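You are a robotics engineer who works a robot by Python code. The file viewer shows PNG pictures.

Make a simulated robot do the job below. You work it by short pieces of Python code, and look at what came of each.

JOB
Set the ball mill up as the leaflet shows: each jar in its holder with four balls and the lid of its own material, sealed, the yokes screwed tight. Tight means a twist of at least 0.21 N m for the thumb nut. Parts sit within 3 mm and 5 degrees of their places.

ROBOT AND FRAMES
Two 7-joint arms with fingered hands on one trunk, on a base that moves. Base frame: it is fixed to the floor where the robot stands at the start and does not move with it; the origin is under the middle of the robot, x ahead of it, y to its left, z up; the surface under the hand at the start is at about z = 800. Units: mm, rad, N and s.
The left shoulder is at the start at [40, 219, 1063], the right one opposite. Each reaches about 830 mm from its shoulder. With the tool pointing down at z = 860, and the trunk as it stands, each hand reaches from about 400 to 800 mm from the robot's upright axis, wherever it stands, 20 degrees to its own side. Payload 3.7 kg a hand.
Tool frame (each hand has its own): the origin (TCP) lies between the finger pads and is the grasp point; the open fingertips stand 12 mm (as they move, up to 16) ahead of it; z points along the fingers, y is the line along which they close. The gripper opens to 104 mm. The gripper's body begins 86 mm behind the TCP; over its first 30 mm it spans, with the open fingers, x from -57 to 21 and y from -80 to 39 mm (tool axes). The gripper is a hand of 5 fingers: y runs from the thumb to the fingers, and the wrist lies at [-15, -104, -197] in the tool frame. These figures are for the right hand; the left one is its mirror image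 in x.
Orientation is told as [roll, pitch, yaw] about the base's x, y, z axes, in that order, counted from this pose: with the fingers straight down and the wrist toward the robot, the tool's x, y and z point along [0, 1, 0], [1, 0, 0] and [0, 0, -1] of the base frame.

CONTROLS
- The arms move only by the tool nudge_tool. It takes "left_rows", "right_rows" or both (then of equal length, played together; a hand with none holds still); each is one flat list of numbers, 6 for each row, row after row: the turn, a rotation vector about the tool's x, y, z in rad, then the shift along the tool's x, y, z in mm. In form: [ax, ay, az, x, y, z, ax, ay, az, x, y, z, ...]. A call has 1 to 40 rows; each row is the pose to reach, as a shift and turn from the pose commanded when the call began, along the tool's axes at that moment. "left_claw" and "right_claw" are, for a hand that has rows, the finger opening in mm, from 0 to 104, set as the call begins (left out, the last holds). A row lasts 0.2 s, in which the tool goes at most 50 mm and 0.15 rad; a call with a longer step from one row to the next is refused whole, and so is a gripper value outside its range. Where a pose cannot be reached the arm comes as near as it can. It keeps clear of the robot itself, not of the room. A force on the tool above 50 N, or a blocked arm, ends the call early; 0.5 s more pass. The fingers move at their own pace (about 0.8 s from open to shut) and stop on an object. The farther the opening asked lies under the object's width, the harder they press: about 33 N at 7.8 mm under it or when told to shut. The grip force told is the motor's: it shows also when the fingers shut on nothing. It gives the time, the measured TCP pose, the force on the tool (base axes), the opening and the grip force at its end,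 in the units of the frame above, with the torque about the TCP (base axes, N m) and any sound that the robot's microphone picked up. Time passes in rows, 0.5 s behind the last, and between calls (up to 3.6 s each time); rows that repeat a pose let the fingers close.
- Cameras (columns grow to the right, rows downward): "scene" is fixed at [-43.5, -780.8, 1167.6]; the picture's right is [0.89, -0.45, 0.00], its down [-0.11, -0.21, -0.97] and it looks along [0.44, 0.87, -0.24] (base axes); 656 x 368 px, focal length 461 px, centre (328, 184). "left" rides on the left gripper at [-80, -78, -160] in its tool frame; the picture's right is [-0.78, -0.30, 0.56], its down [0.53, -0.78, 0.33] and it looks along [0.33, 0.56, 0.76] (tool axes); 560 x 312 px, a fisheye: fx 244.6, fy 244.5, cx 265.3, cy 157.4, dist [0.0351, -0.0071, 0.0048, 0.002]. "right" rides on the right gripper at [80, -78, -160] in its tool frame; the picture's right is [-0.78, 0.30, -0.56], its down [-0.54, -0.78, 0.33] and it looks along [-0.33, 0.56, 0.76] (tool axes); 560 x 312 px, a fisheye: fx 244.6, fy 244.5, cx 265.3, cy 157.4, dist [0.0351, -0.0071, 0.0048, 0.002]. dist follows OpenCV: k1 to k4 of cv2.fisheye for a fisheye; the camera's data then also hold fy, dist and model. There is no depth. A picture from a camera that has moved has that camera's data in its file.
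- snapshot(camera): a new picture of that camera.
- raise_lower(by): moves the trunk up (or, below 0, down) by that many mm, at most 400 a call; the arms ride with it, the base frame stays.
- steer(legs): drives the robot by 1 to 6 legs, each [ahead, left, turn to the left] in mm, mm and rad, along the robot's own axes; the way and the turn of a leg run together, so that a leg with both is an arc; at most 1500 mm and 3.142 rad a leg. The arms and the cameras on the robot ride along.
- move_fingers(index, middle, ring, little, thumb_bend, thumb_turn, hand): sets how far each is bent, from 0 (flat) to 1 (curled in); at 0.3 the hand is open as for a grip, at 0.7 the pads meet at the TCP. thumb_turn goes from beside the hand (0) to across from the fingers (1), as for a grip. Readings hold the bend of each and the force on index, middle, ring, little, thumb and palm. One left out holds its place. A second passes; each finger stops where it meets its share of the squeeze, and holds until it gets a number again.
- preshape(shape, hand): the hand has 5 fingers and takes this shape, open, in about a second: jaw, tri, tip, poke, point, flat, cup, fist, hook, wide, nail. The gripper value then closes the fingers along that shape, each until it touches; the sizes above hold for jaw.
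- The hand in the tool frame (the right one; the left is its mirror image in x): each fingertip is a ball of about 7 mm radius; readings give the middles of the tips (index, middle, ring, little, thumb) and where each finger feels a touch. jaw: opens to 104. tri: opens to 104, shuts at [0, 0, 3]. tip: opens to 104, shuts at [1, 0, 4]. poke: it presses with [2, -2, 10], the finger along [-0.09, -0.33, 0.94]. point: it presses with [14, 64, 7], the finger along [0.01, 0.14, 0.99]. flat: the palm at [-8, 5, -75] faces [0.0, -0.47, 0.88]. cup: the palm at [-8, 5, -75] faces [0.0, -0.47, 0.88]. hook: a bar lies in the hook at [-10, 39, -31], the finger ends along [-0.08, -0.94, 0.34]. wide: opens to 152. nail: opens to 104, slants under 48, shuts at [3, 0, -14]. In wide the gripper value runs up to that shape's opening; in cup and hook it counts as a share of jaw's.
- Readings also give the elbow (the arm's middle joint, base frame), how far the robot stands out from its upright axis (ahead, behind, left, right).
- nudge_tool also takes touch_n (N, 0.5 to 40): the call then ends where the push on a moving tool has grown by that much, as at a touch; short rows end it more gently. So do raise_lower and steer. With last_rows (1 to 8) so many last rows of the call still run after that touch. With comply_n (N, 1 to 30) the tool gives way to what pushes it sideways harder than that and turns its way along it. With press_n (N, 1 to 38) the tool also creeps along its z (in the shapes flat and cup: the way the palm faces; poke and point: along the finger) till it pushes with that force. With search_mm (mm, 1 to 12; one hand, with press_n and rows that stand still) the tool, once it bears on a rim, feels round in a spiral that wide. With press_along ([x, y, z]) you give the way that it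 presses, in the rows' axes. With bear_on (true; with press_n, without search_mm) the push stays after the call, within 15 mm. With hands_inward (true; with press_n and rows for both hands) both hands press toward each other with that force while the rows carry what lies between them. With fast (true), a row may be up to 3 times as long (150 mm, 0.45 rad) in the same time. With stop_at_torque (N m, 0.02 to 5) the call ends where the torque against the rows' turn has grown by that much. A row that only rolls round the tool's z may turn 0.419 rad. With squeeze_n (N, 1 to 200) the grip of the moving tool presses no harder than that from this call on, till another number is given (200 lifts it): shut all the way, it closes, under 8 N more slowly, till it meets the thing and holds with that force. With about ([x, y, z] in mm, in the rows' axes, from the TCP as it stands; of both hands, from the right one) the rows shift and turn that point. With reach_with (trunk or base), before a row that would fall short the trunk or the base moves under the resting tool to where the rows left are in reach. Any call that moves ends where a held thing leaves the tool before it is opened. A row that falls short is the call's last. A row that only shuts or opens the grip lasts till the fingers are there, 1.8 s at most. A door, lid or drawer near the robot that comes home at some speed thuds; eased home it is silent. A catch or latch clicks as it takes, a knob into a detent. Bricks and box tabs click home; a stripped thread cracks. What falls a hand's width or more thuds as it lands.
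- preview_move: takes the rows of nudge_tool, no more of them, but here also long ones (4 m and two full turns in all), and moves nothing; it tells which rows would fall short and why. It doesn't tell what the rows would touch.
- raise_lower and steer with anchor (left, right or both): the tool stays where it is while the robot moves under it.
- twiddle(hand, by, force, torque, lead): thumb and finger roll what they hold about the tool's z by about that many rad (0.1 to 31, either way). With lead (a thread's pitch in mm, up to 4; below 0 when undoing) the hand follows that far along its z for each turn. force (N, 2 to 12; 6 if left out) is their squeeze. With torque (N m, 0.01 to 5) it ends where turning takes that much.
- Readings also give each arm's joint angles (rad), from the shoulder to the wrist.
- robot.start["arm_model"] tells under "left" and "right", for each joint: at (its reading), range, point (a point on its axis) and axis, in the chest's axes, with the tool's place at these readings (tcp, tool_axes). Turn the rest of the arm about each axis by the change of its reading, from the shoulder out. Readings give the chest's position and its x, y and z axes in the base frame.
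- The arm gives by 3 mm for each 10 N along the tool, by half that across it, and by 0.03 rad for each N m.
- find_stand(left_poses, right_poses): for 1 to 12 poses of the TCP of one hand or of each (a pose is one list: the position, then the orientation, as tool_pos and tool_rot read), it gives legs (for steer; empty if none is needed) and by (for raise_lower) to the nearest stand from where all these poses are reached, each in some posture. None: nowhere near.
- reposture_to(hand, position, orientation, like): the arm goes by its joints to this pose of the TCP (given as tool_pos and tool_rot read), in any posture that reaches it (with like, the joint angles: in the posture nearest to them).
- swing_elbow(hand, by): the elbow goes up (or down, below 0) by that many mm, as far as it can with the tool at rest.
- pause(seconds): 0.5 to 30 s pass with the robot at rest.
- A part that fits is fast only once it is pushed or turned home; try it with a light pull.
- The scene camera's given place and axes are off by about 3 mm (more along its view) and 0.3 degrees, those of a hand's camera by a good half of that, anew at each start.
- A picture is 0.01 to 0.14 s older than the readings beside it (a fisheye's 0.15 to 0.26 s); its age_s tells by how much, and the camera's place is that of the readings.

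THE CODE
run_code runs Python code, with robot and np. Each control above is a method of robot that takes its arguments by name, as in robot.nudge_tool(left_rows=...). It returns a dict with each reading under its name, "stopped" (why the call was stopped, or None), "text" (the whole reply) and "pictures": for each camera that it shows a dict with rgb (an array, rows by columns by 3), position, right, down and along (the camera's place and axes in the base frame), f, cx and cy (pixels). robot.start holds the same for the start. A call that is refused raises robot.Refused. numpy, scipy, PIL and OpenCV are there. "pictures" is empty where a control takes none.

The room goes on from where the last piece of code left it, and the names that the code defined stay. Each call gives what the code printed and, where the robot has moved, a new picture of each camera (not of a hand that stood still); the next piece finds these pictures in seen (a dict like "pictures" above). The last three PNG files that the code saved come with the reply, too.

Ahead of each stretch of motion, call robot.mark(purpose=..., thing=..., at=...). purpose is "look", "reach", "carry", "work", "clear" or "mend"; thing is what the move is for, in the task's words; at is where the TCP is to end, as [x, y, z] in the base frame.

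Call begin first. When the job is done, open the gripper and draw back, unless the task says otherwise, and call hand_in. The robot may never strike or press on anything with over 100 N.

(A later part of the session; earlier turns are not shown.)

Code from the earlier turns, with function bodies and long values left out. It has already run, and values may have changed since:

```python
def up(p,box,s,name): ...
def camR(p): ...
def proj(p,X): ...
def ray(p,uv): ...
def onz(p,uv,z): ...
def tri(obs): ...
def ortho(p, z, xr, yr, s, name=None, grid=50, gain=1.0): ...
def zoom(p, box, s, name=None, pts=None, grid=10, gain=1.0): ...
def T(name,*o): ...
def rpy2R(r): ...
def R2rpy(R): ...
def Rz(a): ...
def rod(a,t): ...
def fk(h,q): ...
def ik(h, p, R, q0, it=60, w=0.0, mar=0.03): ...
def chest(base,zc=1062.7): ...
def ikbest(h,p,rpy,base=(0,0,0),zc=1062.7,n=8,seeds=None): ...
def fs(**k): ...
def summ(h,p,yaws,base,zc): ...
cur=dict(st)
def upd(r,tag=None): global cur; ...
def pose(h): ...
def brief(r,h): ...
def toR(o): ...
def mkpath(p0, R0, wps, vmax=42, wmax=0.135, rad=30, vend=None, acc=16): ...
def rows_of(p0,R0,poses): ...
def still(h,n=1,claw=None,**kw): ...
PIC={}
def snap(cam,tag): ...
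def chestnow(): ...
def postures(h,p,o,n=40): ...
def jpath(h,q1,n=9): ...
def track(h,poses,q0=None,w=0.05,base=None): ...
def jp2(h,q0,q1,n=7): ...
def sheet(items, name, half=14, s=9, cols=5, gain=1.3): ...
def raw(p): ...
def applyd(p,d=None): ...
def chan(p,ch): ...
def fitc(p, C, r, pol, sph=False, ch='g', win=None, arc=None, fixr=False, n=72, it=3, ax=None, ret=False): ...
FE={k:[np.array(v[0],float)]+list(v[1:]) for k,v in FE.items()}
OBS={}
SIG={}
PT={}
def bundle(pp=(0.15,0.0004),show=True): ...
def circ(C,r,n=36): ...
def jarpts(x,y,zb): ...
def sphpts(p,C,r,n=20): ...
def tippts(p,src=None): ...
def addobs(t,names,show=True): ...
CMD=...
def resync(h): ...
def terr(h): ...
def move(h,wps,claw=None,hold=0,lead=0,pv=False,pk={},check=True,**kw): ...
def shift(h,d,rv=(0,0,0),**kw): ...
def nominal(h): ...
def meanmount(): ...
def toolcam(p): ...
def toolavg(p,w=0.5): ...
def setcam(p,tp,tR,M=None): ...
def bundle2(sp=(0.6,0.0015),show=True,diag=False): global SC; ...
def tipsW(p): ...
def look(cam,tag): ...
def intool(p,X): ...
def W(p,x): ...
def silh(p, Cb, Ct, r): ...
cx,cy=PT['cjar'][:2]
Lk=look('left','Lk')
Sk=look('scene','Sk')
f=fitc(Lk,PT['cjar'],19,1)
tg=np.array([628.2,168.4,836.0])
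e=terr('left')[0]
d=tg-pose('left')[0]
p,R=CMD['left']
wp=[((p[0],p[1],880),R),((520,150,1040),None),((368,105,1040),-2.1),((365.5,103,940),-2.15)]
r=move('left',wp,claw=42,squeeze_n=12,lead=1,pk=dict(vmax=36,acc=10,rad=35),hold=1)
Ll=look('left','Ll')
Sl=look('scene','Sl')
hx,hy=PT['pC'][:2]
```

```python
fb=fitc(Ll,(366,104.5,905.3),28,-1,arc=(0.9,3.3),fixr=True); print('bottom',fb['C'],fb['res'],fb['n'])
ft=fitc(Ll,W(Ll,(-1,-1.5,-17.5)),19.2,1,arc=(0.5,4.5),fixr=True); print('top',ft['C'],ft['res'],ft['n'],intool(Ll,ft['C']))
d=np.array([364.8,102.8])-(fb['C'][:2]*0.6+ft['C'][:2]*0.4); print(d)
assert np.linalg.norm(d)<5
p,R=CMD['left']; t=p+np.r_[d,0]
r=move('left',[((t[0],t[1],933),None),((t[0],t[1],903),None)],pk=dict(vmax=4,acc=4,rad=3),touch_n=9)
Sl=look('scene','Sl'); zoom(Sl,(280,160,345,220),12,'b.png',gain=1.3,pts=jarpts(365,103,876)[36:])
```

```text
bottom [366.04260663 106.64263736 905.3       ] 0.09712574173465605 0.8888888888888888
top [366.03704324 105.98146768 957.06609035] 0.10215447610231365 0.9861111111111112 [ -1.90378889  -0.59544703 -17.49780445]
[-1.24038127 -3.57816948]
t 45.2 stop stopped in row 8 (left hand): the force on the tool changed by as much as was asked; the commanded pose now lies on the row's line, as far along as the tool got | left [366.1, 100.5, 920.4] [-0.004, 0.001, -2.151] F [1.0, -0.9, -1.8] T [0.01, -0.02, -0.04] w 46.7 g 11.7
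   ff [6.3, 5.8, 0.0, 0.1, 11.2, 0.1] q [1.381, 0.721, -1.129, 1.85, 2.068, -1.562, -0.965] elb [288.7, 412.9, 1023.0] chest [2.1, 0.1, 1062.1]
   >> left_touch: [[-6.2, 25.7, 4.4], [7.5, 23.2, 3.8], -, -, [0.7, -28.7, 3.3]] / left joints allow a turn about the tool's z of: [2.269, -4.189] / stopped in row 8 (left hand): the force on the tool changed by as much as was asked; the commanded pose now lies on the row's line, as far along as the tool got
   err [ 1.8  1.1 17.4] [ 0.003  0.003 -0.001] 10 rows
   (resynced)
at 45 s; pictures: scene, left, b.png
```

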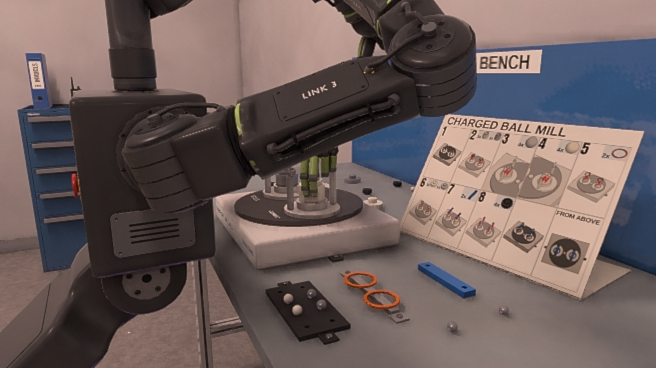

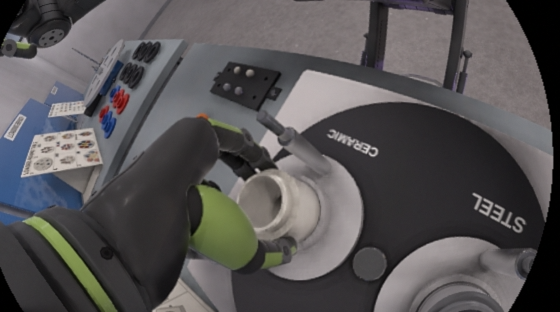

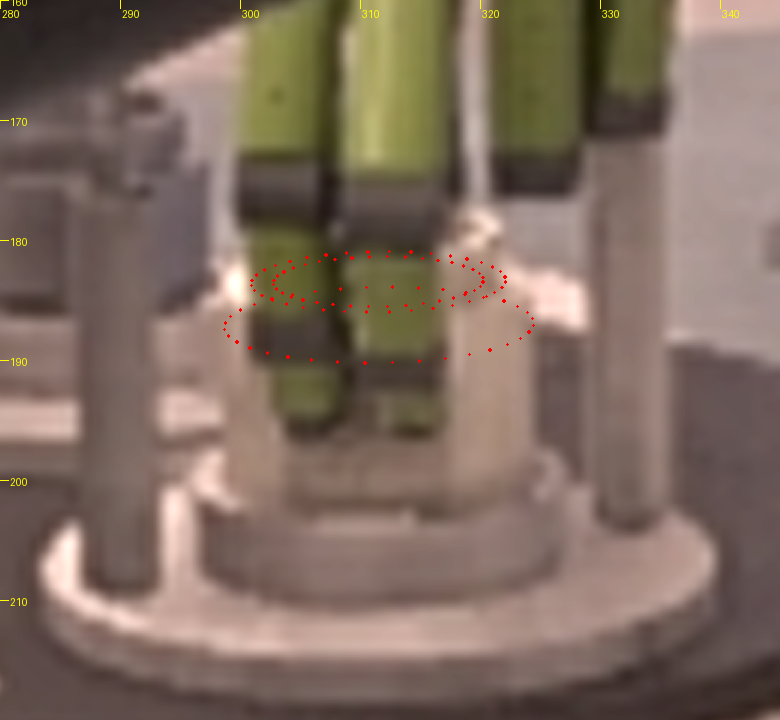

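```python
r=still('left',6,press_n=5); resync('left')
Sl=look('scene','Sl'); zoom(Sl,(280,160,345,220),12,'b.png',gain=1.3,pts=jarpts(365,103,876)[36:])
```

```text
t 46.7 stop None | left [365.3, 101.1, 911.8] [0.0, -0.001, -2.147] F [0.8, 0.5, 4.6] T [-0.02, 0.03, 0.02] w 46.7 g 12.0
   ff [6.2, 6.1, 0.2, 0.1, 12.4, 0.1] q [1.361, 0.724, -1.133, 1.857, 2.053, -1.55, -0.976] elb [285.4, 415.3, 1016.5] chest [1.7, 0.3, 1062.2]
   >> left_mean force: [0.51, -0.26, -0.97] / left_touch: [[-7.1, 25.7, 3.8], [7.1, 23.7, 4.0], -, -, [-1.4, -29.5, 3.4]] / right_mean force: [-0.15, 0.01, 0.14] / left joints allow a turn about the tool's z of: [2.269, -4.189]
at 47 s; pictures: scene, left, b.png
```

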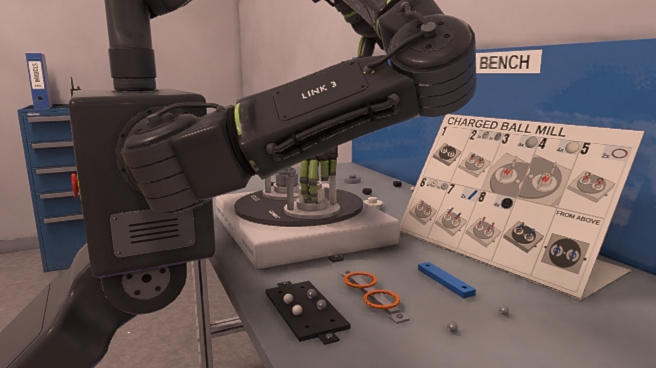

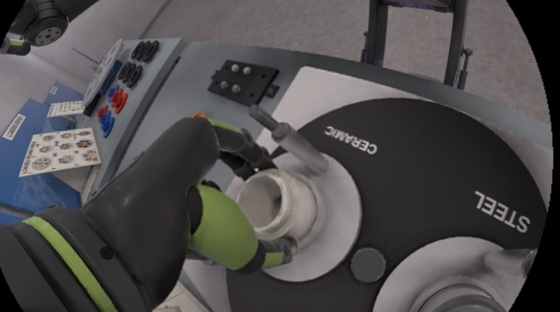

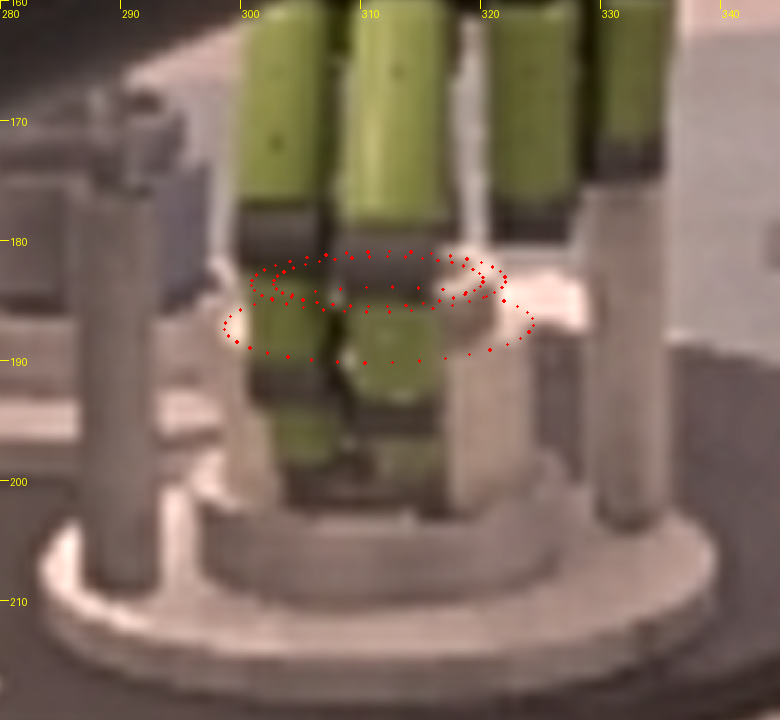

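```python
robot.mark(purpose='clear',thing='ceramic jar',at=[560,430,1030])
r=still('left',1,claw=70)
p,R=CMD['left']
r=move('left',[((p[0],p[1],1030),R),((500,300,1040),None),((560,430,1010),-1.1)],pk=dict(rad=25))
Lm=look('left','Lm'); Rm=look('right','Rm')
def fam(h,p,y,base,zc):
    o=ikbest(h,p,(0,0,y),base,zc,seeds=[np.array([1.2,0.8,-0.9,1.6,1.5,-1.3,0.]),np.array([0.5,0.7,-0.5,2.0,1.0,-1.2,0.5])])
    return o[0] if o else None
for base,zc in [((-70,70,0),1170)]:
    for nm,p,ys in [('tray',(205,-147,812),(0.8,1.2,1.6,2.1,2.35)),('tray2',(246,-188,812),(0.8,1.6,2.1)),('sb2',(493,-323,812),(0.8,1.6,2.1)),('ring',(345,-137,812),(0,0.6)),('yoke',(487,-193,812),(0,)),('stjar',(372,264,945),(1.6,2.1)),('stjarH',(372,200,1020),(1.6,2.1)),('cjar',(365,105,945),(1.6,2.1))]:
        for y in ys: print(nm,y,fam('right',p,y,base,zc))
```

```text
t 48.4 stop None | left [365.6, 101.1, 911.9] [-0.003, 0.0, -2.152] F [0.5, -0.4, -0.5] T [0.0, 0.02, -0.02] w 70.5 g 0.1
   ff [0.0, 0.0, 0.0, 0.0, 0.0, 0.0] q [1.363, 0.723, -1.133, 1.855, 2.053, -1.553, -0.974] elb [285.0, 413.2, 1016.7] chest [1.9, 0.3, 1062.1]
   >> left_mean force: [-0.05, 0.08, 0.07] / right_mean force: [0.05, 0.15, 0.0] / left joints allow a turn about the tool's z of: [2.269, -4.189]
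t 52.5 stop None | left [560.0, 427.8, 1009.8] [0.007, -0.001, -1.103] F [-0.9, -0.2, 0.1] T [0.03, -0.02, 0.0] w 70.5 g 0.1
   ff [0.0, 0.0, 0.0, 0.0, 0.0, 0.1] q [1.71, 0.833, -1.108, 0.649, 1.798, -1.761, -1.157] elb [261.9, 441.4, 1102.2] chest [2.5, 1.6, 1060.6]
   >> left joints allow a turn about the tool's z of: [0.175, -3.316]
   err [ 0.  -2.2 -0.2] [ 0.002 -0.007 -0.003] 15 rows
tray 0.8 (0.09, array([ 0.3 ,  1.44, -1.01,  2.43,  0.65, -0.62,  0.43]), array([  -5., -462., 1116.]))
tray 1.2 (0.21, array([ 0.36,  1.4 , -0.97,  2.3 ,  1.3 , -0.65, -0.43]), array([   3., -460., 1110.]))
tray 1.6 (0.33, array([ 0.41,  1.29, -0.9 ,  2.18,  1.62, -0.93, -0.99]), array([  20., -451., 1081.]))
tray 2.1 (0.47, array([ 0.66,  1.15, -1.07,  2.05,  1.75, -1.27, -1.41]), array([  65., -433., 1061.]))
tray 2.35 (0.52, array([ 0.83,  1.09, -1.24,  2.  ,  1.79, -1.38, -1.58]), array([  94., -423., 1065.]))
tray2 0.8 (0.25, array([ 0.36,  1.47, -0.97,  2.26,  1.01, -0.54,  0.1 ]), array([  -5., -464., 1128.]))
tray2 1.6 (0.52, array([ 0.41,  1.26, -0.8 ,  1.99,  1.76, -1.05, -1.18]), array([  25., -448., 1076.]))
tray2 2.1 (0.65, array([ 0.73,  1.14, -1.06,  1.86,  1.84, -1.36, -1.57]), array([  73., -432., 1067.]))
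sb2 0.8 (0.88, array([ 0.82,  0.84, -0.69,  1.  ,  1.55, -1.13, -0.98]), array([ 140., -378., 1031.]))
sb2 1.6 None
sb2 2.1 None
ring 0 (0.33, array([ 0.67,  0.99, -1.14,  2.19,  0.4 , -1.28,  1.19]), array([  92., -405., 1026.]))
ring 0.6 (0.44, array([ 0.64,  1.09, -1.04,  2.08,  0.84, -0.86,  0.39]), array([  72., -424., 1047.]))
yoke 0 (0.89, array([ 0.86,  0.85, -1.08,  1.63,  0.67, -1.04,  0.81]), array([ 143., -376., 1032.]))
stjar 1.6 (0.33, array([ 1.34, -0.07, -1.34,  1.21,  1.51, -1.12, -0.41]), array([ 276., -108., 1105.]))
stjar 2.1 (0.16, array([ 1.38, -0.24, -1.29,  0.82,  1.79, -1.37, -1.12]), array([ 267.,  -56., 1119.]))
stjarH 1.6 (0.52, array([ 1.47,  0.12, -1.27,  1.41,  1.64, -1.22, -0.35]), array([ 284., -168., 1144.]))
stjarH 2.1 (0.38, array([ 1.49, -0.02, -1.26,  1.09,  1.9 , -1.46, -0.99]), array([ 284., -124., 1152.]))
cjar 1.6 (0.8, array([ 1.25,  0.4 , -1.24,  1.65,  1.56, -1.2 , -0.45]), array([ 255., -256., 1084.]))
cjar 2.1 (0.59, array([ 1.31,  0.28, -1.27,  1.39,  1.84, -1.41, -1.05]), array([ 269., -219., 1098.]))
at 52 s; pictures: scene, left
```

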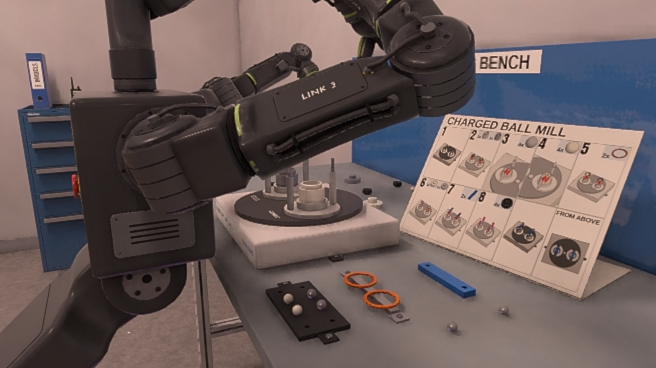

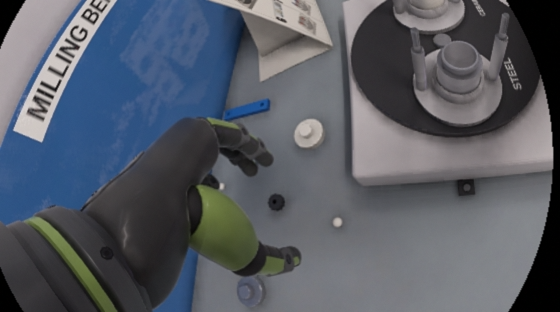

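```python
robot.mark(purpose='reach',thing='steel balls',at=[388,-324,812])
r=upd(robot.steer(legs=[[-70,90,0]])); print(r['stopped'],r['robot x, y, heading'])
r=upd(robot.raise_lower(by=105)); brief(r,'right'); brief(r,'left'); print(r['robot x, y, heading'],r['chest axes'])
resync('left');resync('right')
Ln=look('left','Ln'); Rn=look('right','Rn'); Sn=look('scene','Sn')
q0=np.array(cur['right_joint angles'])
for p,y in [((388,-324,960),0.6),((388,-324,1050),0.6),((300,-250,1050),1.2)]:
    o=fam('right',p,y,cur['robot x, y, heading'],cur['chest position'][2]); print(p,o); jp2('right',q0,o[1],9)
```

```text
None [-69.4, 93.5, 0.004]
t 56.0 stop None | right [347.5, 4.1, 1232.6] [-0.002, 0.002, 0.001] F [0.0, 1.1, -0.4] T [0.02, 0.01, 0.01] w 103.4 g 0.0
   ff [0.0, 0.0, 0.0, 0.0, 0.0, 0.0] q [1.927, 0.492, -1.038, 1.873, -1.716, 2.014, -1.862] elb [237.9, -259.8, 1278.4] chest [-64.8, 94.1, 1165.3]
t 56.0 stop None | left [490.1, 520.6, 1114.8] [0.005, -0.002, -1.102] F [0.2, -0.1, -0.2] T [0.0, -0.01, -0.03] w 70.5 g 0.1
   ff [0.1, 0.0, 0.0, 0.1, 0.0, 0.0] q [1.705, 0.84, -1.108, 0.661, 1.801, -1.759, -1.154] elb [192.2, 535.7, 1206.5] chest [-64.8, 94.1, 1165.3]
[-69.4, 93.4, 0.004] [[1.0, 0.0, -0.0026], [0.0, 1.0, -0.0014], [0.0026, 0.0014, 1.0]]
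(388, -324, 960) (0.82, array([ 0.77,  1.43, -0.7 ,  1.69,  1.74, -1.06, -0.44]), array([  21., -439., 1135.]))
    [ 347.    3. 1233.] [-0.  0. -0.] elb [ 241. -260. 1276.]
    [ 300.   62. 1217.] [0.56 0.39 0.21] elb [ 236. -294. 1233.]
    [ 272.   88. 1283.] [1.37 0.69 0.58] elb [ 221. -324. 1194.]
    [ 318.   52. 1376.] [2.42 0.72 1.14] elb [ 197. -352. 1161.]
    [ 429.  -47. 1414.] [-2.96  0.43  1.48] elb [ 166. -377. 1136.]
    [ 538. -173. 1347.] [-2.23  0.04  1.48] elb [ 131. -398. 1120.]
    [ 574. -279. 1199.] [-1.48 -0.24  1.22] elb [  94. -416. 1115.]
    [ 516. -330. 1047.] [-0.69 -0.25  0.83] elb [  58. -429. 1120.]
    [ 393. -326.  961.] [0.   0.   0.59] elb [  25. -438. 1136.]
(388, -324, 1050) (0.7, array([ 1.12,  1.4 , -0.79,  1.66,  1.76, -1.31, -0.37]), array([  37., -437., 1150.]))
    [ 347.    3. 1233.] [-0.  0. -0.] elb [ 241. -260. 1276.]
    [ 299.   69. 1232.] [0.58 0.35 0.21] elb [ 233. -292. 1244.]
    [ 268.   98. 1314.] [1.38 0.62 0.56] elb [ 219. -322. 1215.]
    [ 311.   57. 1426.] [2.38 0.65 1.06] elb [ 199. -349. 1190.]
    [ 419.  -51. 1479.] [-3.01  0.38  1.38] elb [ 173. -374. 1169.]
    [ 529. -185. 1423.] [-2.26 -0.    1.39] elb [ 143. -395. 1154.]
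    [ 569. -289. 1281.] [-1.49 -0.27  1.14] elb [ 110. -412. 1145.]
    [ 515. -332. 1131.] [-0.68 -0.26  0.78] elb [  76. -426. 1144.]
    [ 392. -323. 1048.] [0.  0.  0.6] elb [  41. -436. 1149.]
(300, -250, 1050) (0.59, array([ 0.98,  1.49, -0.67,  1.89,  2.08, -1.42, -0.77]), array([  11., -442., 1157.]))
    [ 347.    3. 1233.] [-0.  0. -0.] elb [ 241. -260. 1276.]
    [ 284.   69. 1228.] [0.59 0.35 0.29] elb [ 233. -296. 1240.]
    [ 239.   93. 1315.] [1.41 0.56 0.68] elb [ 216. -328. 1207.]
    [ 277.   48. 1430.] [2.35 0.54 1.1 ] elb [ 192. -357. 1178.]
    [ 389.  -54. 1476.] [-3.06  0.33  1.35] elb [ 161. -383. 1157.]
    [ 500. -168. 1404.] [-2.27  0.09  1.39] elb [ 126. -404. 1144.]
    [ 529. -243. 1251.] [-1.48 -0.07  1.28] elb [  88. -421. 1139.]
    [ 451. -264. 1108.] [-0.71 -0.07  1.17] elb [  50. -434. 1144.]
    [ 304. -252. 1050.] [0.   0.01 1.2 ] elb [  15. -441. 1158.]
at 56 s; pictures: scene, right, left
```

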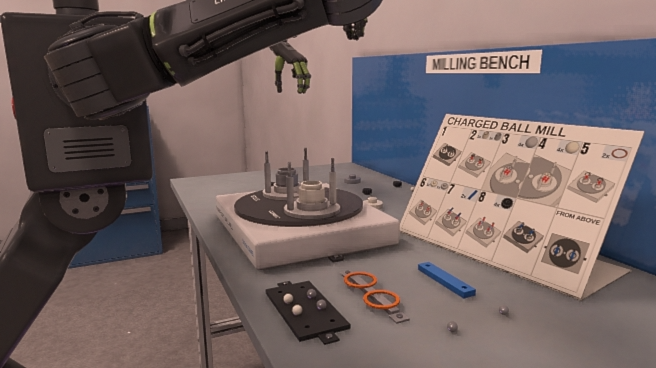

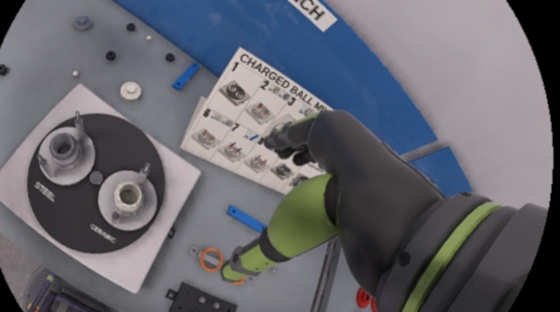

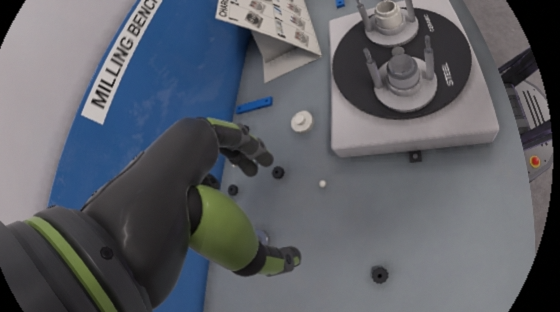

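```python
for p,y in [((388,-324,900),0.3),((300,-250,900),0.3),((388,-324,900),0.0)]:
    o=[a for a in postures('right',p,y,120) if a[1][1]<1.57 and a[1][0]>-0.2]
    o.sort(key=lambda a:abs(a[1][5])); print(p,y)
    for a in o[:5]: print('  ',a)
    ps=mkpath(*CMD['right'],[((p[0]-20,p[1]+60,1050),None),(p,y)]); tr=track('right',ps); print('  track',tr[-1][0].round(2),tr[-1][3].round())
    move('right',[((p[0]-20,p[1]+60,1050),None),(p,y)],pv=True)
```

```text
(388, -324, 900) 0.3
   (0.04, array([ 2.24,  1.46, -2.53,  1.82,  1.54, -0.63,  0.04]), array([  21., -440., 1182.]))
   (0.11, array([ 2.18,  1.47, -2.45,  1.82,  1.54, -0.64,  0.04]), array([  20., -440., 1179.]))
   (0.43, array([ 1.89,  1.49, -2.14,  1.82,  1.51, -0.68,  0.04]), array([  17., -441., 1169.]))
   (0.53, array([ 1.8 ,  1.5 , -2.04,  1.82,  1.51, -0.69,  0.04]), array([  17., -441., 1167.]))
   (0.69, array([ 1.65,  1.5 , -1.87,  1.82,  1.5 , -0.7 ,  0.04]), array([  16., -441., 1163.]))
  track [ 2.27  1.45 -2.57  1.85 -1.68  0.62 -3.  ] [  23. -439. 1185.]
14 rows: right hand would fall short: row 13, 14 (row 13: joint 7 at its end (1 is at the shoulder); short by 24.0 mm and 0.017 rad; another posture of the arm reaches the last pose; with reach_with the robot looks for a place from which the rows are in reach)
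right fingertips at the last pose, as now bent (base frame): [[441.0, -302.0, 899.0], [447.0, -318.0, 898.0], [452.0, -334.0, 902.0], [455.0, -349.0, 921.0], [331.0, -342.0, 900.0]]
(300, -250, 900) 0.3
   (0.03, array([ 2.35,  0.18,  2.54,  2.27, -1.13, -0.85, -2.76]), array([ 206., -193., 1372.]))
   (0.03, array([2.35, 0.17, 2.53, 2.27, 2.02, 0.85, 0.39]), array([ 207., -192., 1372.]))
   (0.03, array([ 2.35,  0.17,  2.53,  2.27, -1.13, -0.86, -2.75]), array([ 208., -190., 1371.]))
   (0.06, array([2.31, 0.13, 2.51, 2.27, 2.02, 0.91, 0.42]), array([ 216., -177., 1366.]))
   (0.11, array([ 2.25,  0.05,  2.46,  2.27, -1.12, -1.  , -2.66]), array([ 229., -154., 1353.]))
  track [ 1.31  1.67 -1.6   2.27 -2.02  0.73 -2.67] [ -38. -443. 1169.]
13 rows: every row is in reach
right fingertips at the last pose, as now bent (base frame): [[353.0, -228.0, 899.0], [359.0, -244.0, 898.0], [364.0, -260.0, 902.0], [367.0, -275.0, 921.0], [243.0, -268.0, 900.0]]
(388, -324, 900) 0.0
   (0.03, array([2.25, 0.19, 2.53, 1.92, 2.  , 0.67, 0.84]), array([ 225., -197., 1347.]))
   (0.04, array([ 2.25,  0.18,  2.53,  1.92, -1.14, -0.68, -2.3 ]), array([ 227., -195., 1346.]))
   (0.04, array([2.25, 0.18, 2.53, 1.92, 2.  , 0.68, 0.84]), array([ 227., -195., 1346.]))
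   (0.05, array([ 2.23,  0.16,  2.51,  1.92, -1.14, -0.7 , -2.28]), array([ 230., -189., 1344.]))
   (0.06, array([ 2.22,  1.46, -2.5 ,  1.92, -2.  ,  0.72, -2.48]), array([  21., -440., 1182.]))
  track [ 1.38  1.5  -1.6   1.93 -2.02  0.8  -2.53] [  15. -441. 1158.]
14 rows: every row is in reach
right fingertips at the last pose, as now bent (base frame): [[446.0, -319.0, 899.0], [447.0, -336.0, 898.0], [447.0, -353.0, 902.0], [445.0, -368.0, 921.0], [329.0, -325.0, 900.0]]
at 56 s; pictures: scene
```

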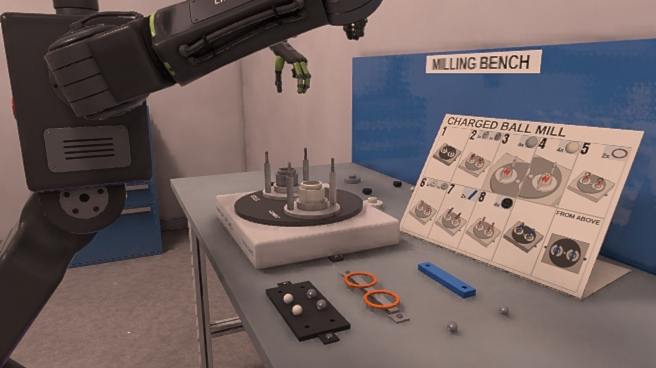

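```python
c,Rc=chestnow()
qa=np.array([1.55,1.15,-1.55,1.85,-1.9,0.5,-2.4]); x,R,P,A=fk('right',qa); pa,Ra=Rc@x+c,Rc@R; print(pa.round(),R2rpy(Ra).round(2))
tr=track('right',mkpath(*CMD['right'],[(pa,Ra)])); print(tr[-1][0].round(2))
move('right',[(pa,Ra)],pv=True)
o=[a for a in postures('right',(388,-324,950),0.6,80) if a[1][1]<1.57 and a[1][0]>0.5 and a[1][5]<0]
for a in o[:6]:print(a)
jp2('right',tr[-1][0],o[0][1],11)
```

```text
[ 504. -118. 1040.] [ 0.37 -0.4   0.2 ]
[ 1.37  1.14 -1.32  1.85 -1.91  0.58 -2.45]
9 rows: every row is in reach
right fingertips at the last pose, as now bent (base frame): [[555.0, -101.0, 1064.0], [562.0, -115.0, 1058.0], [566.0, -132.0, 1055.0], [564.0, -154.0, 1066.0], [451.0, -128.0, 1017.0]]
(0.8, array([ 1.06,  1.48, -1.08,  1.71,  1.8 , -0.97, -0.47]), array([  20., -440., 1151.]))
(0.8, array([ 1.42,  1.49, -1.46,  1.71,  1.83, -0.93, -0.48]), array([  21., -440., 1161.]))
(0.8, array([ 0.95,  1.47, -0.95,  1.71,  1.78, -0.98, -0.46]), array([  20., -440., 1147.]))
(0.8, array([ 1.3 ,  1.48, -1.34,  1.71,  1.82, -0.94, -0.47]), array([  20., -440., 1158.]))
(0.8, array([ 0.9 ,  1.47, -0.9 ,  1.71,  1.78, -0.99, -0.46]), array([  20., -440., 1146.]))
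(0.35, array([ 2.11,  0.07,  2.21,  1.71, -1.53, -1.28, -2.28]), array([ 252., -163., 1316.]))
    [ 504. -118. 1040.] [ 0.37 -0.4   0.2 ] elb [ 122. -406. 1141.]
    [ 491.  -91. 1080.] [ 0.94 -0.21 -0.06] elb [ 112. -411. 1139.]
    [ 496.  -96. 1134.] [ 1.44  0.1  -0.21] elb [ 102. -416. 1138.]
    [ 516. -136. 1182.] [ 1.93  0.45 -0.21] elb [  91. -420. 1137.]
    [ 541. -204. 1203.] [ 2.54  0.76 -0.01] elb [  81. -424. 1137.]
    [ 559. -282. 1189.] [-2.91  0.88  0.44] elb [  70. -427. 1138.]
    [ 560. -351. 1141.] [-2.11  0.74  0.84] elb [  60. -431. 1139.]
    [ 538. -393. 1074.] [-1.51  0.48  0.98] elb [  49. -434. 1142.]
    [ 497. -400. 1008.] [-1.01  0.22  0.93] elb [  39. -436. 1144.]
    [ 443. -374.  961.] [-0.51  0.05  0.78] elb [  29. -438. 1148.]
    [ 386. -325.  949.] [0.  0.  0.6] elb [  19. -440. 1152.]
at 56 s; pictures: scene
```

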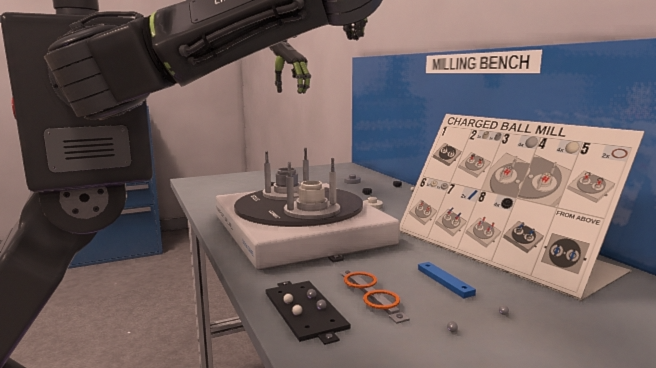

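```python
r=upd(robot.preshape(shape='tri',hand='right')); print(r['right_fingertips'])
qa=np.array([1.45,1.25,-1.45,2.05,-1.9,0.4,-2.4]); x,R,P,A=fk('right',qa); pa,Ra=Rc@x+c,Rc@R; print(pa.round(),R2rpy(Ra).round(2))
r=move('right',[(pa,Ra)],claw=34)
Ro=look('right','Ro')
o=[a for a in postures('right',(370,-315,965),0.6,80) if a[1][1]<1.57 and 0.7<a[1][0]<1.3 and a[1][5]<0]; print(o[0])
jp2('right',np.array(cur['right_joint angles']),o[0][1],9)
```

```text
[[8.5, 58.6, 2.9], [-9.3, 58.6, 3.7], [-25.4, -6.7, -53.0], [-35.6, -9.0, -56.2], [1.1, -58.5, 2.1]]
[ 448.  -80. 1058.] [ 0.45 -0.49  0.29]
t 60.0 stop None | right [446.1, -78.5, 1062.1] [0.448, -0.492, 0.298] F [0.3, 0.3, -0.3] T [0.0, -0.02, -0.02] w 35.2 g 0.1
   ff [0.0, 0.1, 0.0, 0.1, 0.0, 0.0] q [1.168, 1.22, -1.094, 2.054, -1.88, 0.517, -2.478] elb [91.8, -417.2, 1122.2] chest [-65.8, 93.9, 1163.6]
   >> right joints allow a turn about the tool's z of: [5.934, 0.0]
   err [-1.4  1.5  4.6] [-0.001 -0.004  0.002] 9 rows
(0.72, array([ 1.17,  1.53, -1.16,  1.8 ,  1.8 , -0.98, -0.41]), array([   4., -442., 1159.]))
    [ 446.  -80. 1063.] [ 0.45 -0.49  0.3 ] elb [  92. -418. 1123.]
    [ 434.  -61. 1119.] [ 1.15 -0.21 -0.04] elb [  82. -422. 1127.]
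    [ 453.  -90. 1185.] [ 1.74  0.23 -0.15] elb [  71. -427. 1132.]
    [ 492. -163. 1222.] [ 2.41  0.65 -0.01] elb [  61. -430. 1136.]
    [ 525. -257. 1207.] [-2.9   0.84  0.49] elb [  50. -434. 1141.]
    [ 531. -339. 1144.] [-1.95  0.66  0.94] elb [  39. -436. 1145.]
    [ 500. -378. 1058.] [-1.27  0.32  1.  ] elb [  28. -439. 1150.]
    [ 440. -365.  988.] [-0.64  0.07  0.84] elb [  16. -441. 1154.]
    [ 370. -313.  965.] [0.  0.  0.6] elb [   5. -442. 1159.]
at 60 s; pictures: scene, right
```

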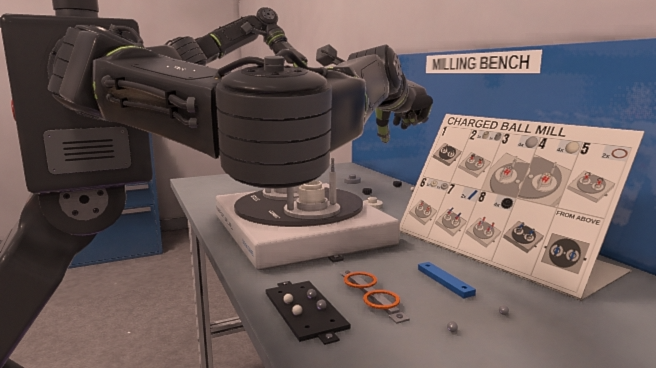

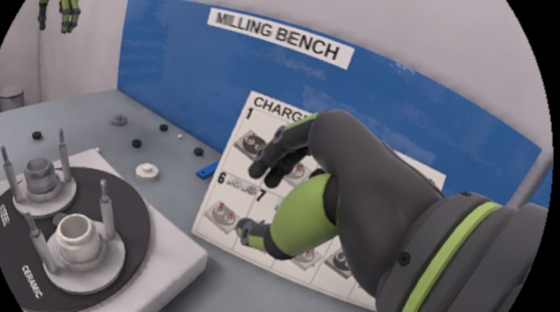

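```python
try:
    r=robot.reposture_to(hand='right',position=[375,-315,965],orientation=[0,0,0.6],like=[1.05,1.5,-1.05,1.8,1.8,-0.98,-0.41]); upd(r); brief(r,'right')
    CMD['right']=(np.array([375,-315,965.]),toR(0.6))
except robot.Refused as e: print('refused',e)
```

```text
t 65.2 stop None | right [375.3, -314.7, 965.3] [0.003, -0.001, 0.598] F [-0.5, 0.0, -0.8] T [-0.03, -0.04, 0.0] w 35.5 g 0.0
   ff [0.0, 0.0, 0.0, 0.0, 0.0, 0.0] q [1.002, 1.515, -0.979, 1.784, 1.787, -0.991, -0.407] elb [8.1, -440.2, 1156.0] chest [-67.0, 92.1, 1164.7]
at 65 s; pictures: scene, right
```

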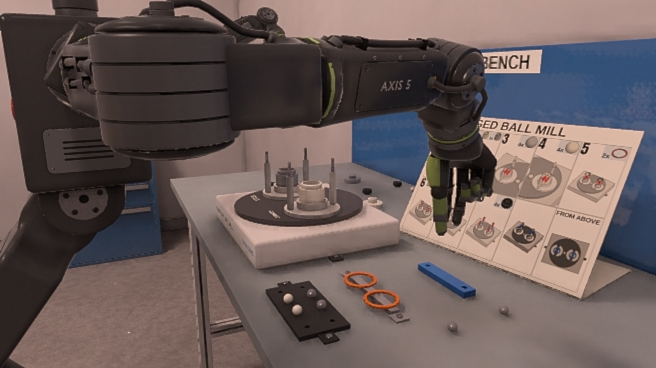

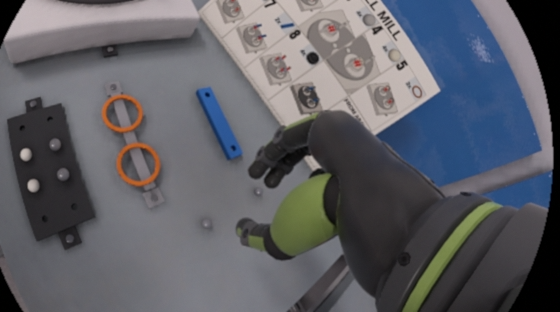

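```python
Rp=look('right','Rp'); Sp=look('scene','Sp')
zoom(Rp,(0,70,170,255),6,'a.png',gain=1.4)
zoom(Rp,(170,160,290,250),10,'b.png',gain=1.3)
```

```text
at 65 s; pictures: a.png, b.png
```

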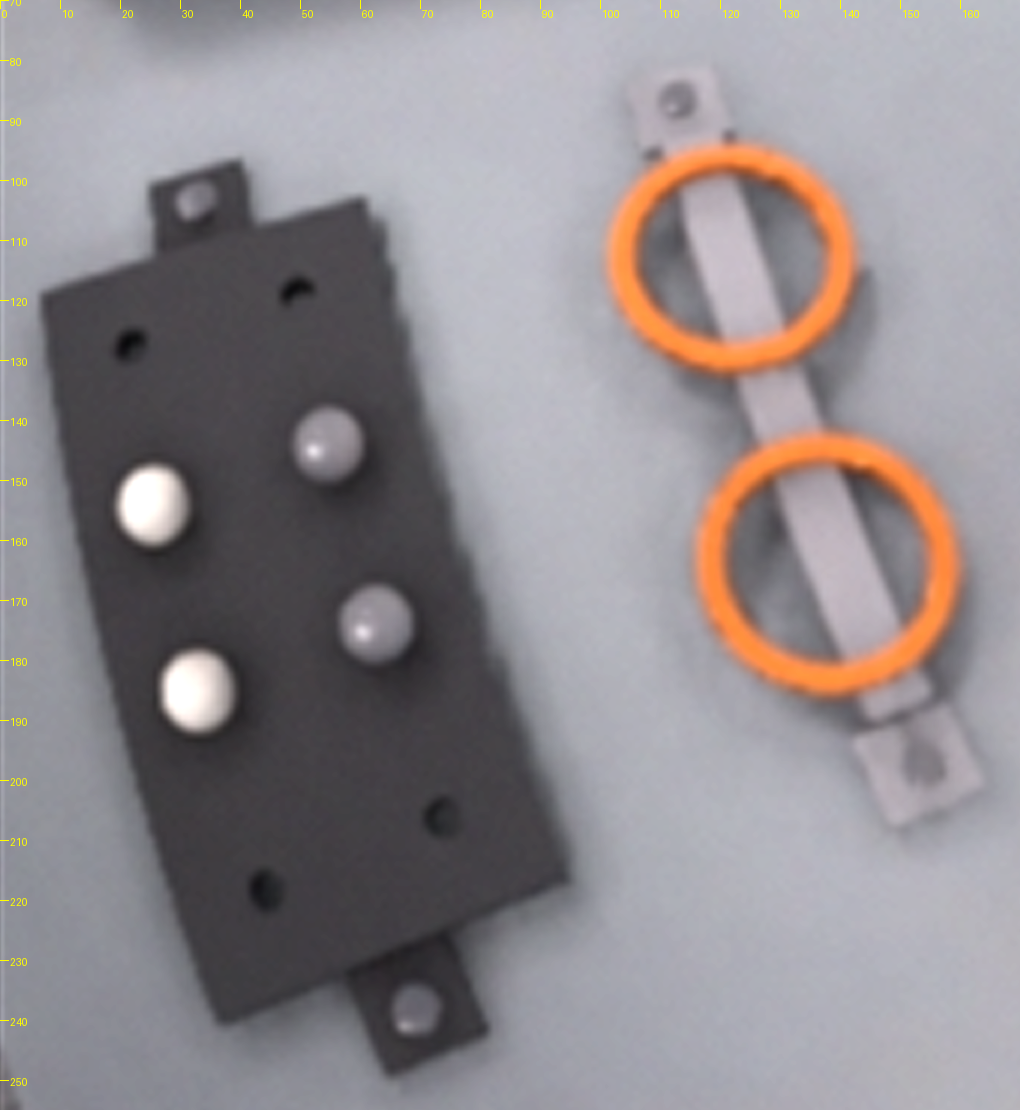

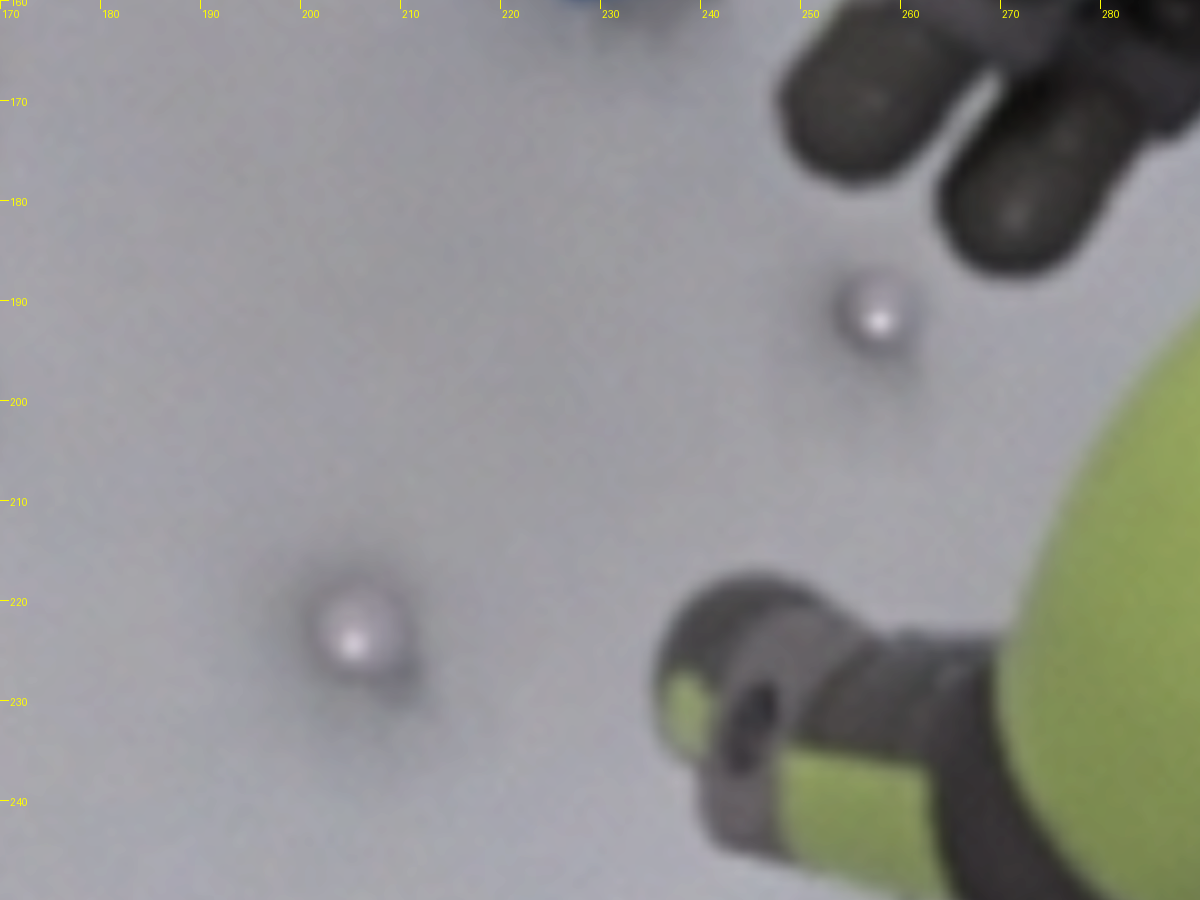

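```python
for nm,uv in {'tc1':(25.5,154),'tc2':(33,185.2),'ts1':(54.8,144),'ts2':(62.7,174)}.items(): FE[nm]=[onz(Rp,uv,814),7.5,-1,1]
for nm,uv in {'th1':(21.6,127.2),'th2':(49.5,118.3),'th3':(44.3,218.2),'th4':(73.5,206)}.items(): FE[nm]=[onz(Rp,uv,807),4,1,0]
it=addobs('Rp',['tc1','tc2','ts1','ts2','y1l','y1r'])+addobs('S0',['tc1','tc2','ts1','ts2'])+addobs('Ll',['tc1','tc2','ts1','ts2'])
it+=addobs('Rn',['pS','pC','nutA','bmid','y2n','y1l'])+addobs('Ro',['pS','pC'])+addobs('Lm',['pS','nutA','bmid','y2n'])+addobs('Ln',['pS','nutA','nutC','nutD','bmid'])
def ringfit(p,C,**k):
    a=fitc(p,C,28,-1,ch='red',**k); b=fitc(p,C,21.5,1,ch='red',**k); return (a['C']+b['C'])/2,a,b
for t,n in(('Rp','ring1'),('Rp','ring2'),('R0','ring1'),('R0','ring2'),('L0','ring1')):
    C,a,b=ringfit(PIC[t],PT[n]); OBS[(t,n)]=proj(PIC[t],C); SIG[(t,n)]=0.2; print(t,n,C.round(1),round(a['r'],1),round(b['r'],1))
for k,uv in {('Rp','sb1'):(205.9,223.0),('Rp','sb2'):(257.8,191),('S0','sb2'):(503.4,309.4),('Rp','scr'):(154,197.3)}.items(): OBS[k]=np.array(uv);SIG[k]=0.35
sheet(it,'a.png',half=10,s=9,cols=8)
meanmount()
bundle2(sp=(0.55,0.001),show=['sb1','sb2','tc1','tc2','ts1','ts2','ring1','ring2','y1l','y1r','pS','pC','nutA','bmid'])
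```

```text
Rp tc1 [ 205.1 -148.9  813.9] 7.5 0.06 1.0
Rp tc2 [ 203.5 -188.9  814. ] 7.5 0.07 1.0
Rp ts1 [ 245.5 -150.3  814. ] 7.3 0.06 0.93
Rp ts2 [ 243.6 -190.4  814. ] 7.5 0.06 1.0
Rp y1l [ 489.1 -143.   810.1] 3.9 0.07 1.0
Rp y1r [ 485.8 -243.3  810.1] 4.1 0.18 1.0
S0 tc1 [ 204.4 -149.2  812.6] 7.6 0.11 0.96
S0 tc2 [ 202.7 -189.4  812.9] 7.3 0.14 1.0
S0 ts1 [ 244.7 -150.8  812.6] 7.5 0.11 1.0
S0 ts2 [ 243.2 -191.2  812.6] 7.5 0.19 1.0
Ll tc1 [ 205.  -149.8  815.5] 7.1 0.26 1.0
Ll tc2 [ 203.6 -190.3  815.8] 7.3 0.26 0.96
Ll ts1 [ 245.3 -151.2  815.1] 7.1 0.24 1.0
Ll ts2 [ 243.3 -191.5  815.4] 7.2 0.23 1.0
Rn pS [371.8 262.6 874.3] 61.9 0.2 0.93
Rn pC [365.3 102.3 876.2] 61.7 0.13 0.96
Rn nutA [680.2 384.4 815.3] 3.3 0.15 0.79
Rn bmid [569.9 420.  806.8] 6.1 0.25 1.0
Rn y2n [734.7 170.2 810.2] 4.2 0.16 1.0
Rn y1l [ 488.6 -145.8  810.1] 3.9 0.34 1.0
Ro pS [371.5 269.6 874.3] 62.1 0.15 0.68
Ro pC [364.8 106.5 876.2] 61.9 0.17 0.75
Lm pS [371.8 261.4 874.3] 61.8 0.14 0.75
Lm nutA [681.6 385.4 815.3] 3.4 0.18 1.0
Lm bmid [569.9 420.6 807.7] 6.7 0.13 1.0
Lm y2n [735.6 170.6 810.2] 4.5 0.26 1.0
Ln pS [371.  260.2 874.3] 62.0 0.24 0.78
Ln nutA [681.1 384.9 815.3] 3.5 0.36 1.0
Ln nutC [817.  419.6 815.8] 3.6 0.27 0.83
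Ln nutD [448.2 601.5 814.9] 3.4 0.15 1.0
Ln bmid [569.1 419.9 807.7] 6.3 0.25 1.0
Rp ring1 [ 346.2 -135.7  809.7] 29.3 23.1
Rp ring2 [ 339.8 -212.7  809.3] 29.2 23.2
R0 ring1 [ 345.9 -138.2  809.7] 29.5 22.6
R0 ring2 [ 339.6 -215.2  809.3] 29.7 22.3
L0 ring1 [ 345.6 -138.6  809.7] 29.7 22.2
left [-1.26  1.14  1.05] [ 0.0042 -0.0016 -0.0012] +- [0.4313 0.3961 0.5647 0.0011 0.001  0.001 ]
right [-2.47 -0.89 -1.78] [-0.0007 -0.0015  0.0003] +- [0.8173 0.7148 0.6793 0.0013 0.0014 0.0012]
scene [3.37 1.06 3.43] [-0.0014 -0.0029  0.0064] +- [1.5118 1.2331 1.8437 0.0012 0.0014 0.0022]
bmid [569.1 421.2 807.5] +- [0.3 0.3 0.6] {'L0': [0.2, -0.1], 'Lb': [-0.1, 0.1], 'Lc': [-0.2, -0.0], 'R0': [0.1, 0.1], 'Ld': [-0.1, 0.1], 'Le': [0.2, 0.0], 'Lf': [0.1, 0.1], 'Rn': [-0.0, 0.0], 'Lm': [-0.0, -0.1], 'Ln': [-0.1, -0.0]}
nutA [680.4 386.2 815.3] +- [0.5 0.4 0.6] {'L0': [0.0, 0.0], 'Lb': [0.1, 0.1], 'Lc': [0.1, -0.1], 'R0': [-0.2, 0.1], 'Ld': [0.1, -0.0], 'Le': [-0.1, -0.0], 'Lf': [-0.1, -0.1], 'Rn': [0.0, -0.1], 'Lm': [0.0, 0.1], 'Ln': [0.1, -0.1]}
pC [364.7 103.2 876.5] +- [0.4 0.4 0.8] {'L0': [0.0, 0.0], 'R0': [-0.1, 0.0], 'Ll': [-0.0, -0.0], 'Rn': [-0.0, -0.0], 'Ro': [0.1, 0.0]}
pS [371.1 263.4 875.8] +- [0.3 0.4 0.6] {'L0': [-0.0, 0.0], 'Li': [-0.2, -0.1], 'Rn': [-0.1, -0.1], 'Ro': [0.1, 0.1], 'Lm': [0.1, 0.1], 'Ln': [0.0, 0.1]}
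ring1 [ 345.3 -138.   810.7] +- [0.5 0.6 0.7] {'S0': [-0.0, -0.3], 'R0': [-0.1, 0.1], 'L0': [-0.1, -0.0], 'Rp': [0.0, 0.1]}
ring2 [ 339.1 -214.7  810.2] +- [0.6 0.7 0.7] {'S0': [-0.2, -0.1], 'R0': [-0.1, -0.0], 'Rp': [0.1, 0.1]}
sb1 [ 388.1 -325.3  806.3] +- [0.8 0.8 0.8] {'S0': [-0.1, 0.1], 'R0': [0.1, 0.1], 'Rp': [0.1, -0.1]}
sb2 [ 491.2 -324.3  805.9] +- [1.1 0.9 1. ] {'Rp': [0.2, -0.0], 'S0': [-0.2, 0.1]}
tc1 [ 204.4 -150.5  813.7] +- [0.6 0.7 0.6] {'Rp': [-0.0, 0.0], 'S0': [0.0, -0.0], 'Ll': [0.0, 0.0]}
tc2 [ 202.8 -190.7  814.2] +- [0.6 0.7 0.7] {'Rp': [-0.0, 0.0], 'S0': [0.1, -0.0], 'Ll': [0.1, -0.1]}
ts1 [ 244.7 -151.8  813.5] +- [0.6 0.7 0.6] {'Rp': [-0.0, -0.0], 'S0': [0.1, 0.0], 'Ll': [0.0, -0.0]}
ts2 [ 242.9 -192.1  813.7] +- [0.6 0.7 0.6] {'Rp': [-0.0, 0.0], 'S0': [-0.0, -0.0], 'Ll': [-0.0, 0.1]}
y1l [ 487.9 -144.7  810.4] +- [0.6 0.6 0.5] {'L0': [-0.1, -0.0], 'R0': [0.1, -0.0], 'S0': [0.1, 0.0], 'Rp': [-0.1, 0.0], 'Rn': [0.0, 0.0]}
y1r [ 485.  -244.8  810.4] +- [0.7 0.7 0.5] {'L0': [0.0, -0.0], 'R0': [-0.1, 0.0], 'S0': [0.1, 0.1], 'Rp': [0.0, -0.0]}
at 65 s; pictures: a.png
```

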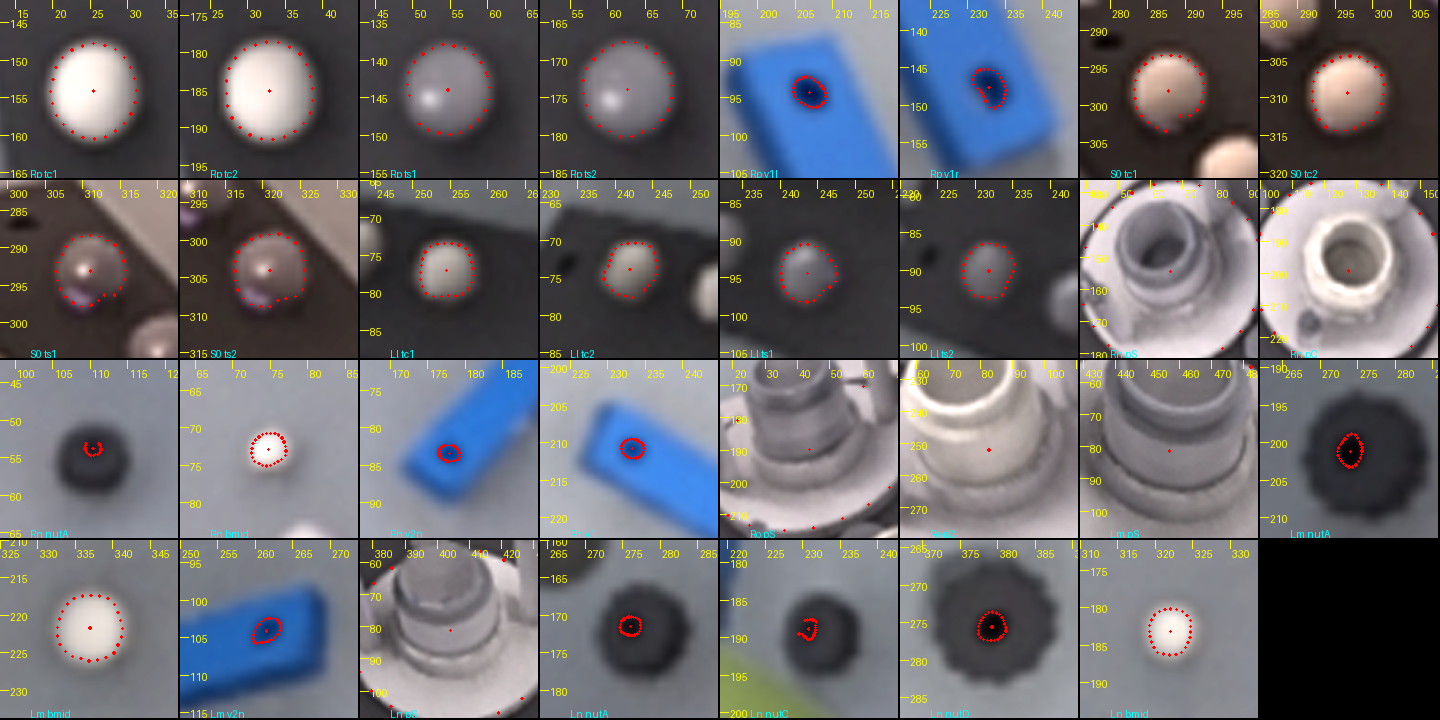

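```python
robot.mark(purpose='reach',thing='steel ball',at=[388,-325,811])
r=move('right',[((388,-324.5,900),0.9),((388,-324.5,842),0.9)],claw=30,hold=1)
Rq=look('right','Rq'); Sq=look('scene','Sq')
print(Rq['ep'],Rq['tips'])
sheet([('Rq',PT['sb1'],'',np.vstack([sphpts(Rq,PT['sb1'],7.5),tippts(Rq)]),45),('Sq',PT['sb1']+[0,0,20],'',np.vstack([sphpts(Sq,PT['sb1'],7.5),tippts(Sq,Rq)]),40)],'a.png',half=40,s=9,cols=2)
```

```text
t 66.7 stop None | right [387.0, -326.1, 841.6] [0.005, -0.001, 0.901] F [0.2, -0.1, -0.5] T [0.02, -0.01, 0.02] w 31.2 g 0.2
   ff [0.0, 0.0, 0.0, 0.0, 0.1, 0.0] q [0.859, 1.325, -1.101, 1.463, 2.0, -0.925, -1.04] elb [48.7, -429.0, 1113.4] chest [-66.1, 93.6, 1166.2]
   >> right joints allow a turn about the tool's z of: [3.491, -2.269]
   err [-1.  -1.6 -0.4] [0.004 0.003 0.001] 7 rows
[ 386.65003469 -325.6676435   841.33001098] [[  8.8  22.6   4.1]
 [ -8.4  22.2   4.2]
 [-25.1  -7.5 -55.4]
 [-36.6  -8.  -62.3]
 [  0.  -23.6   3.5]]
at 67 s; pictures: scene, right, a.png
```

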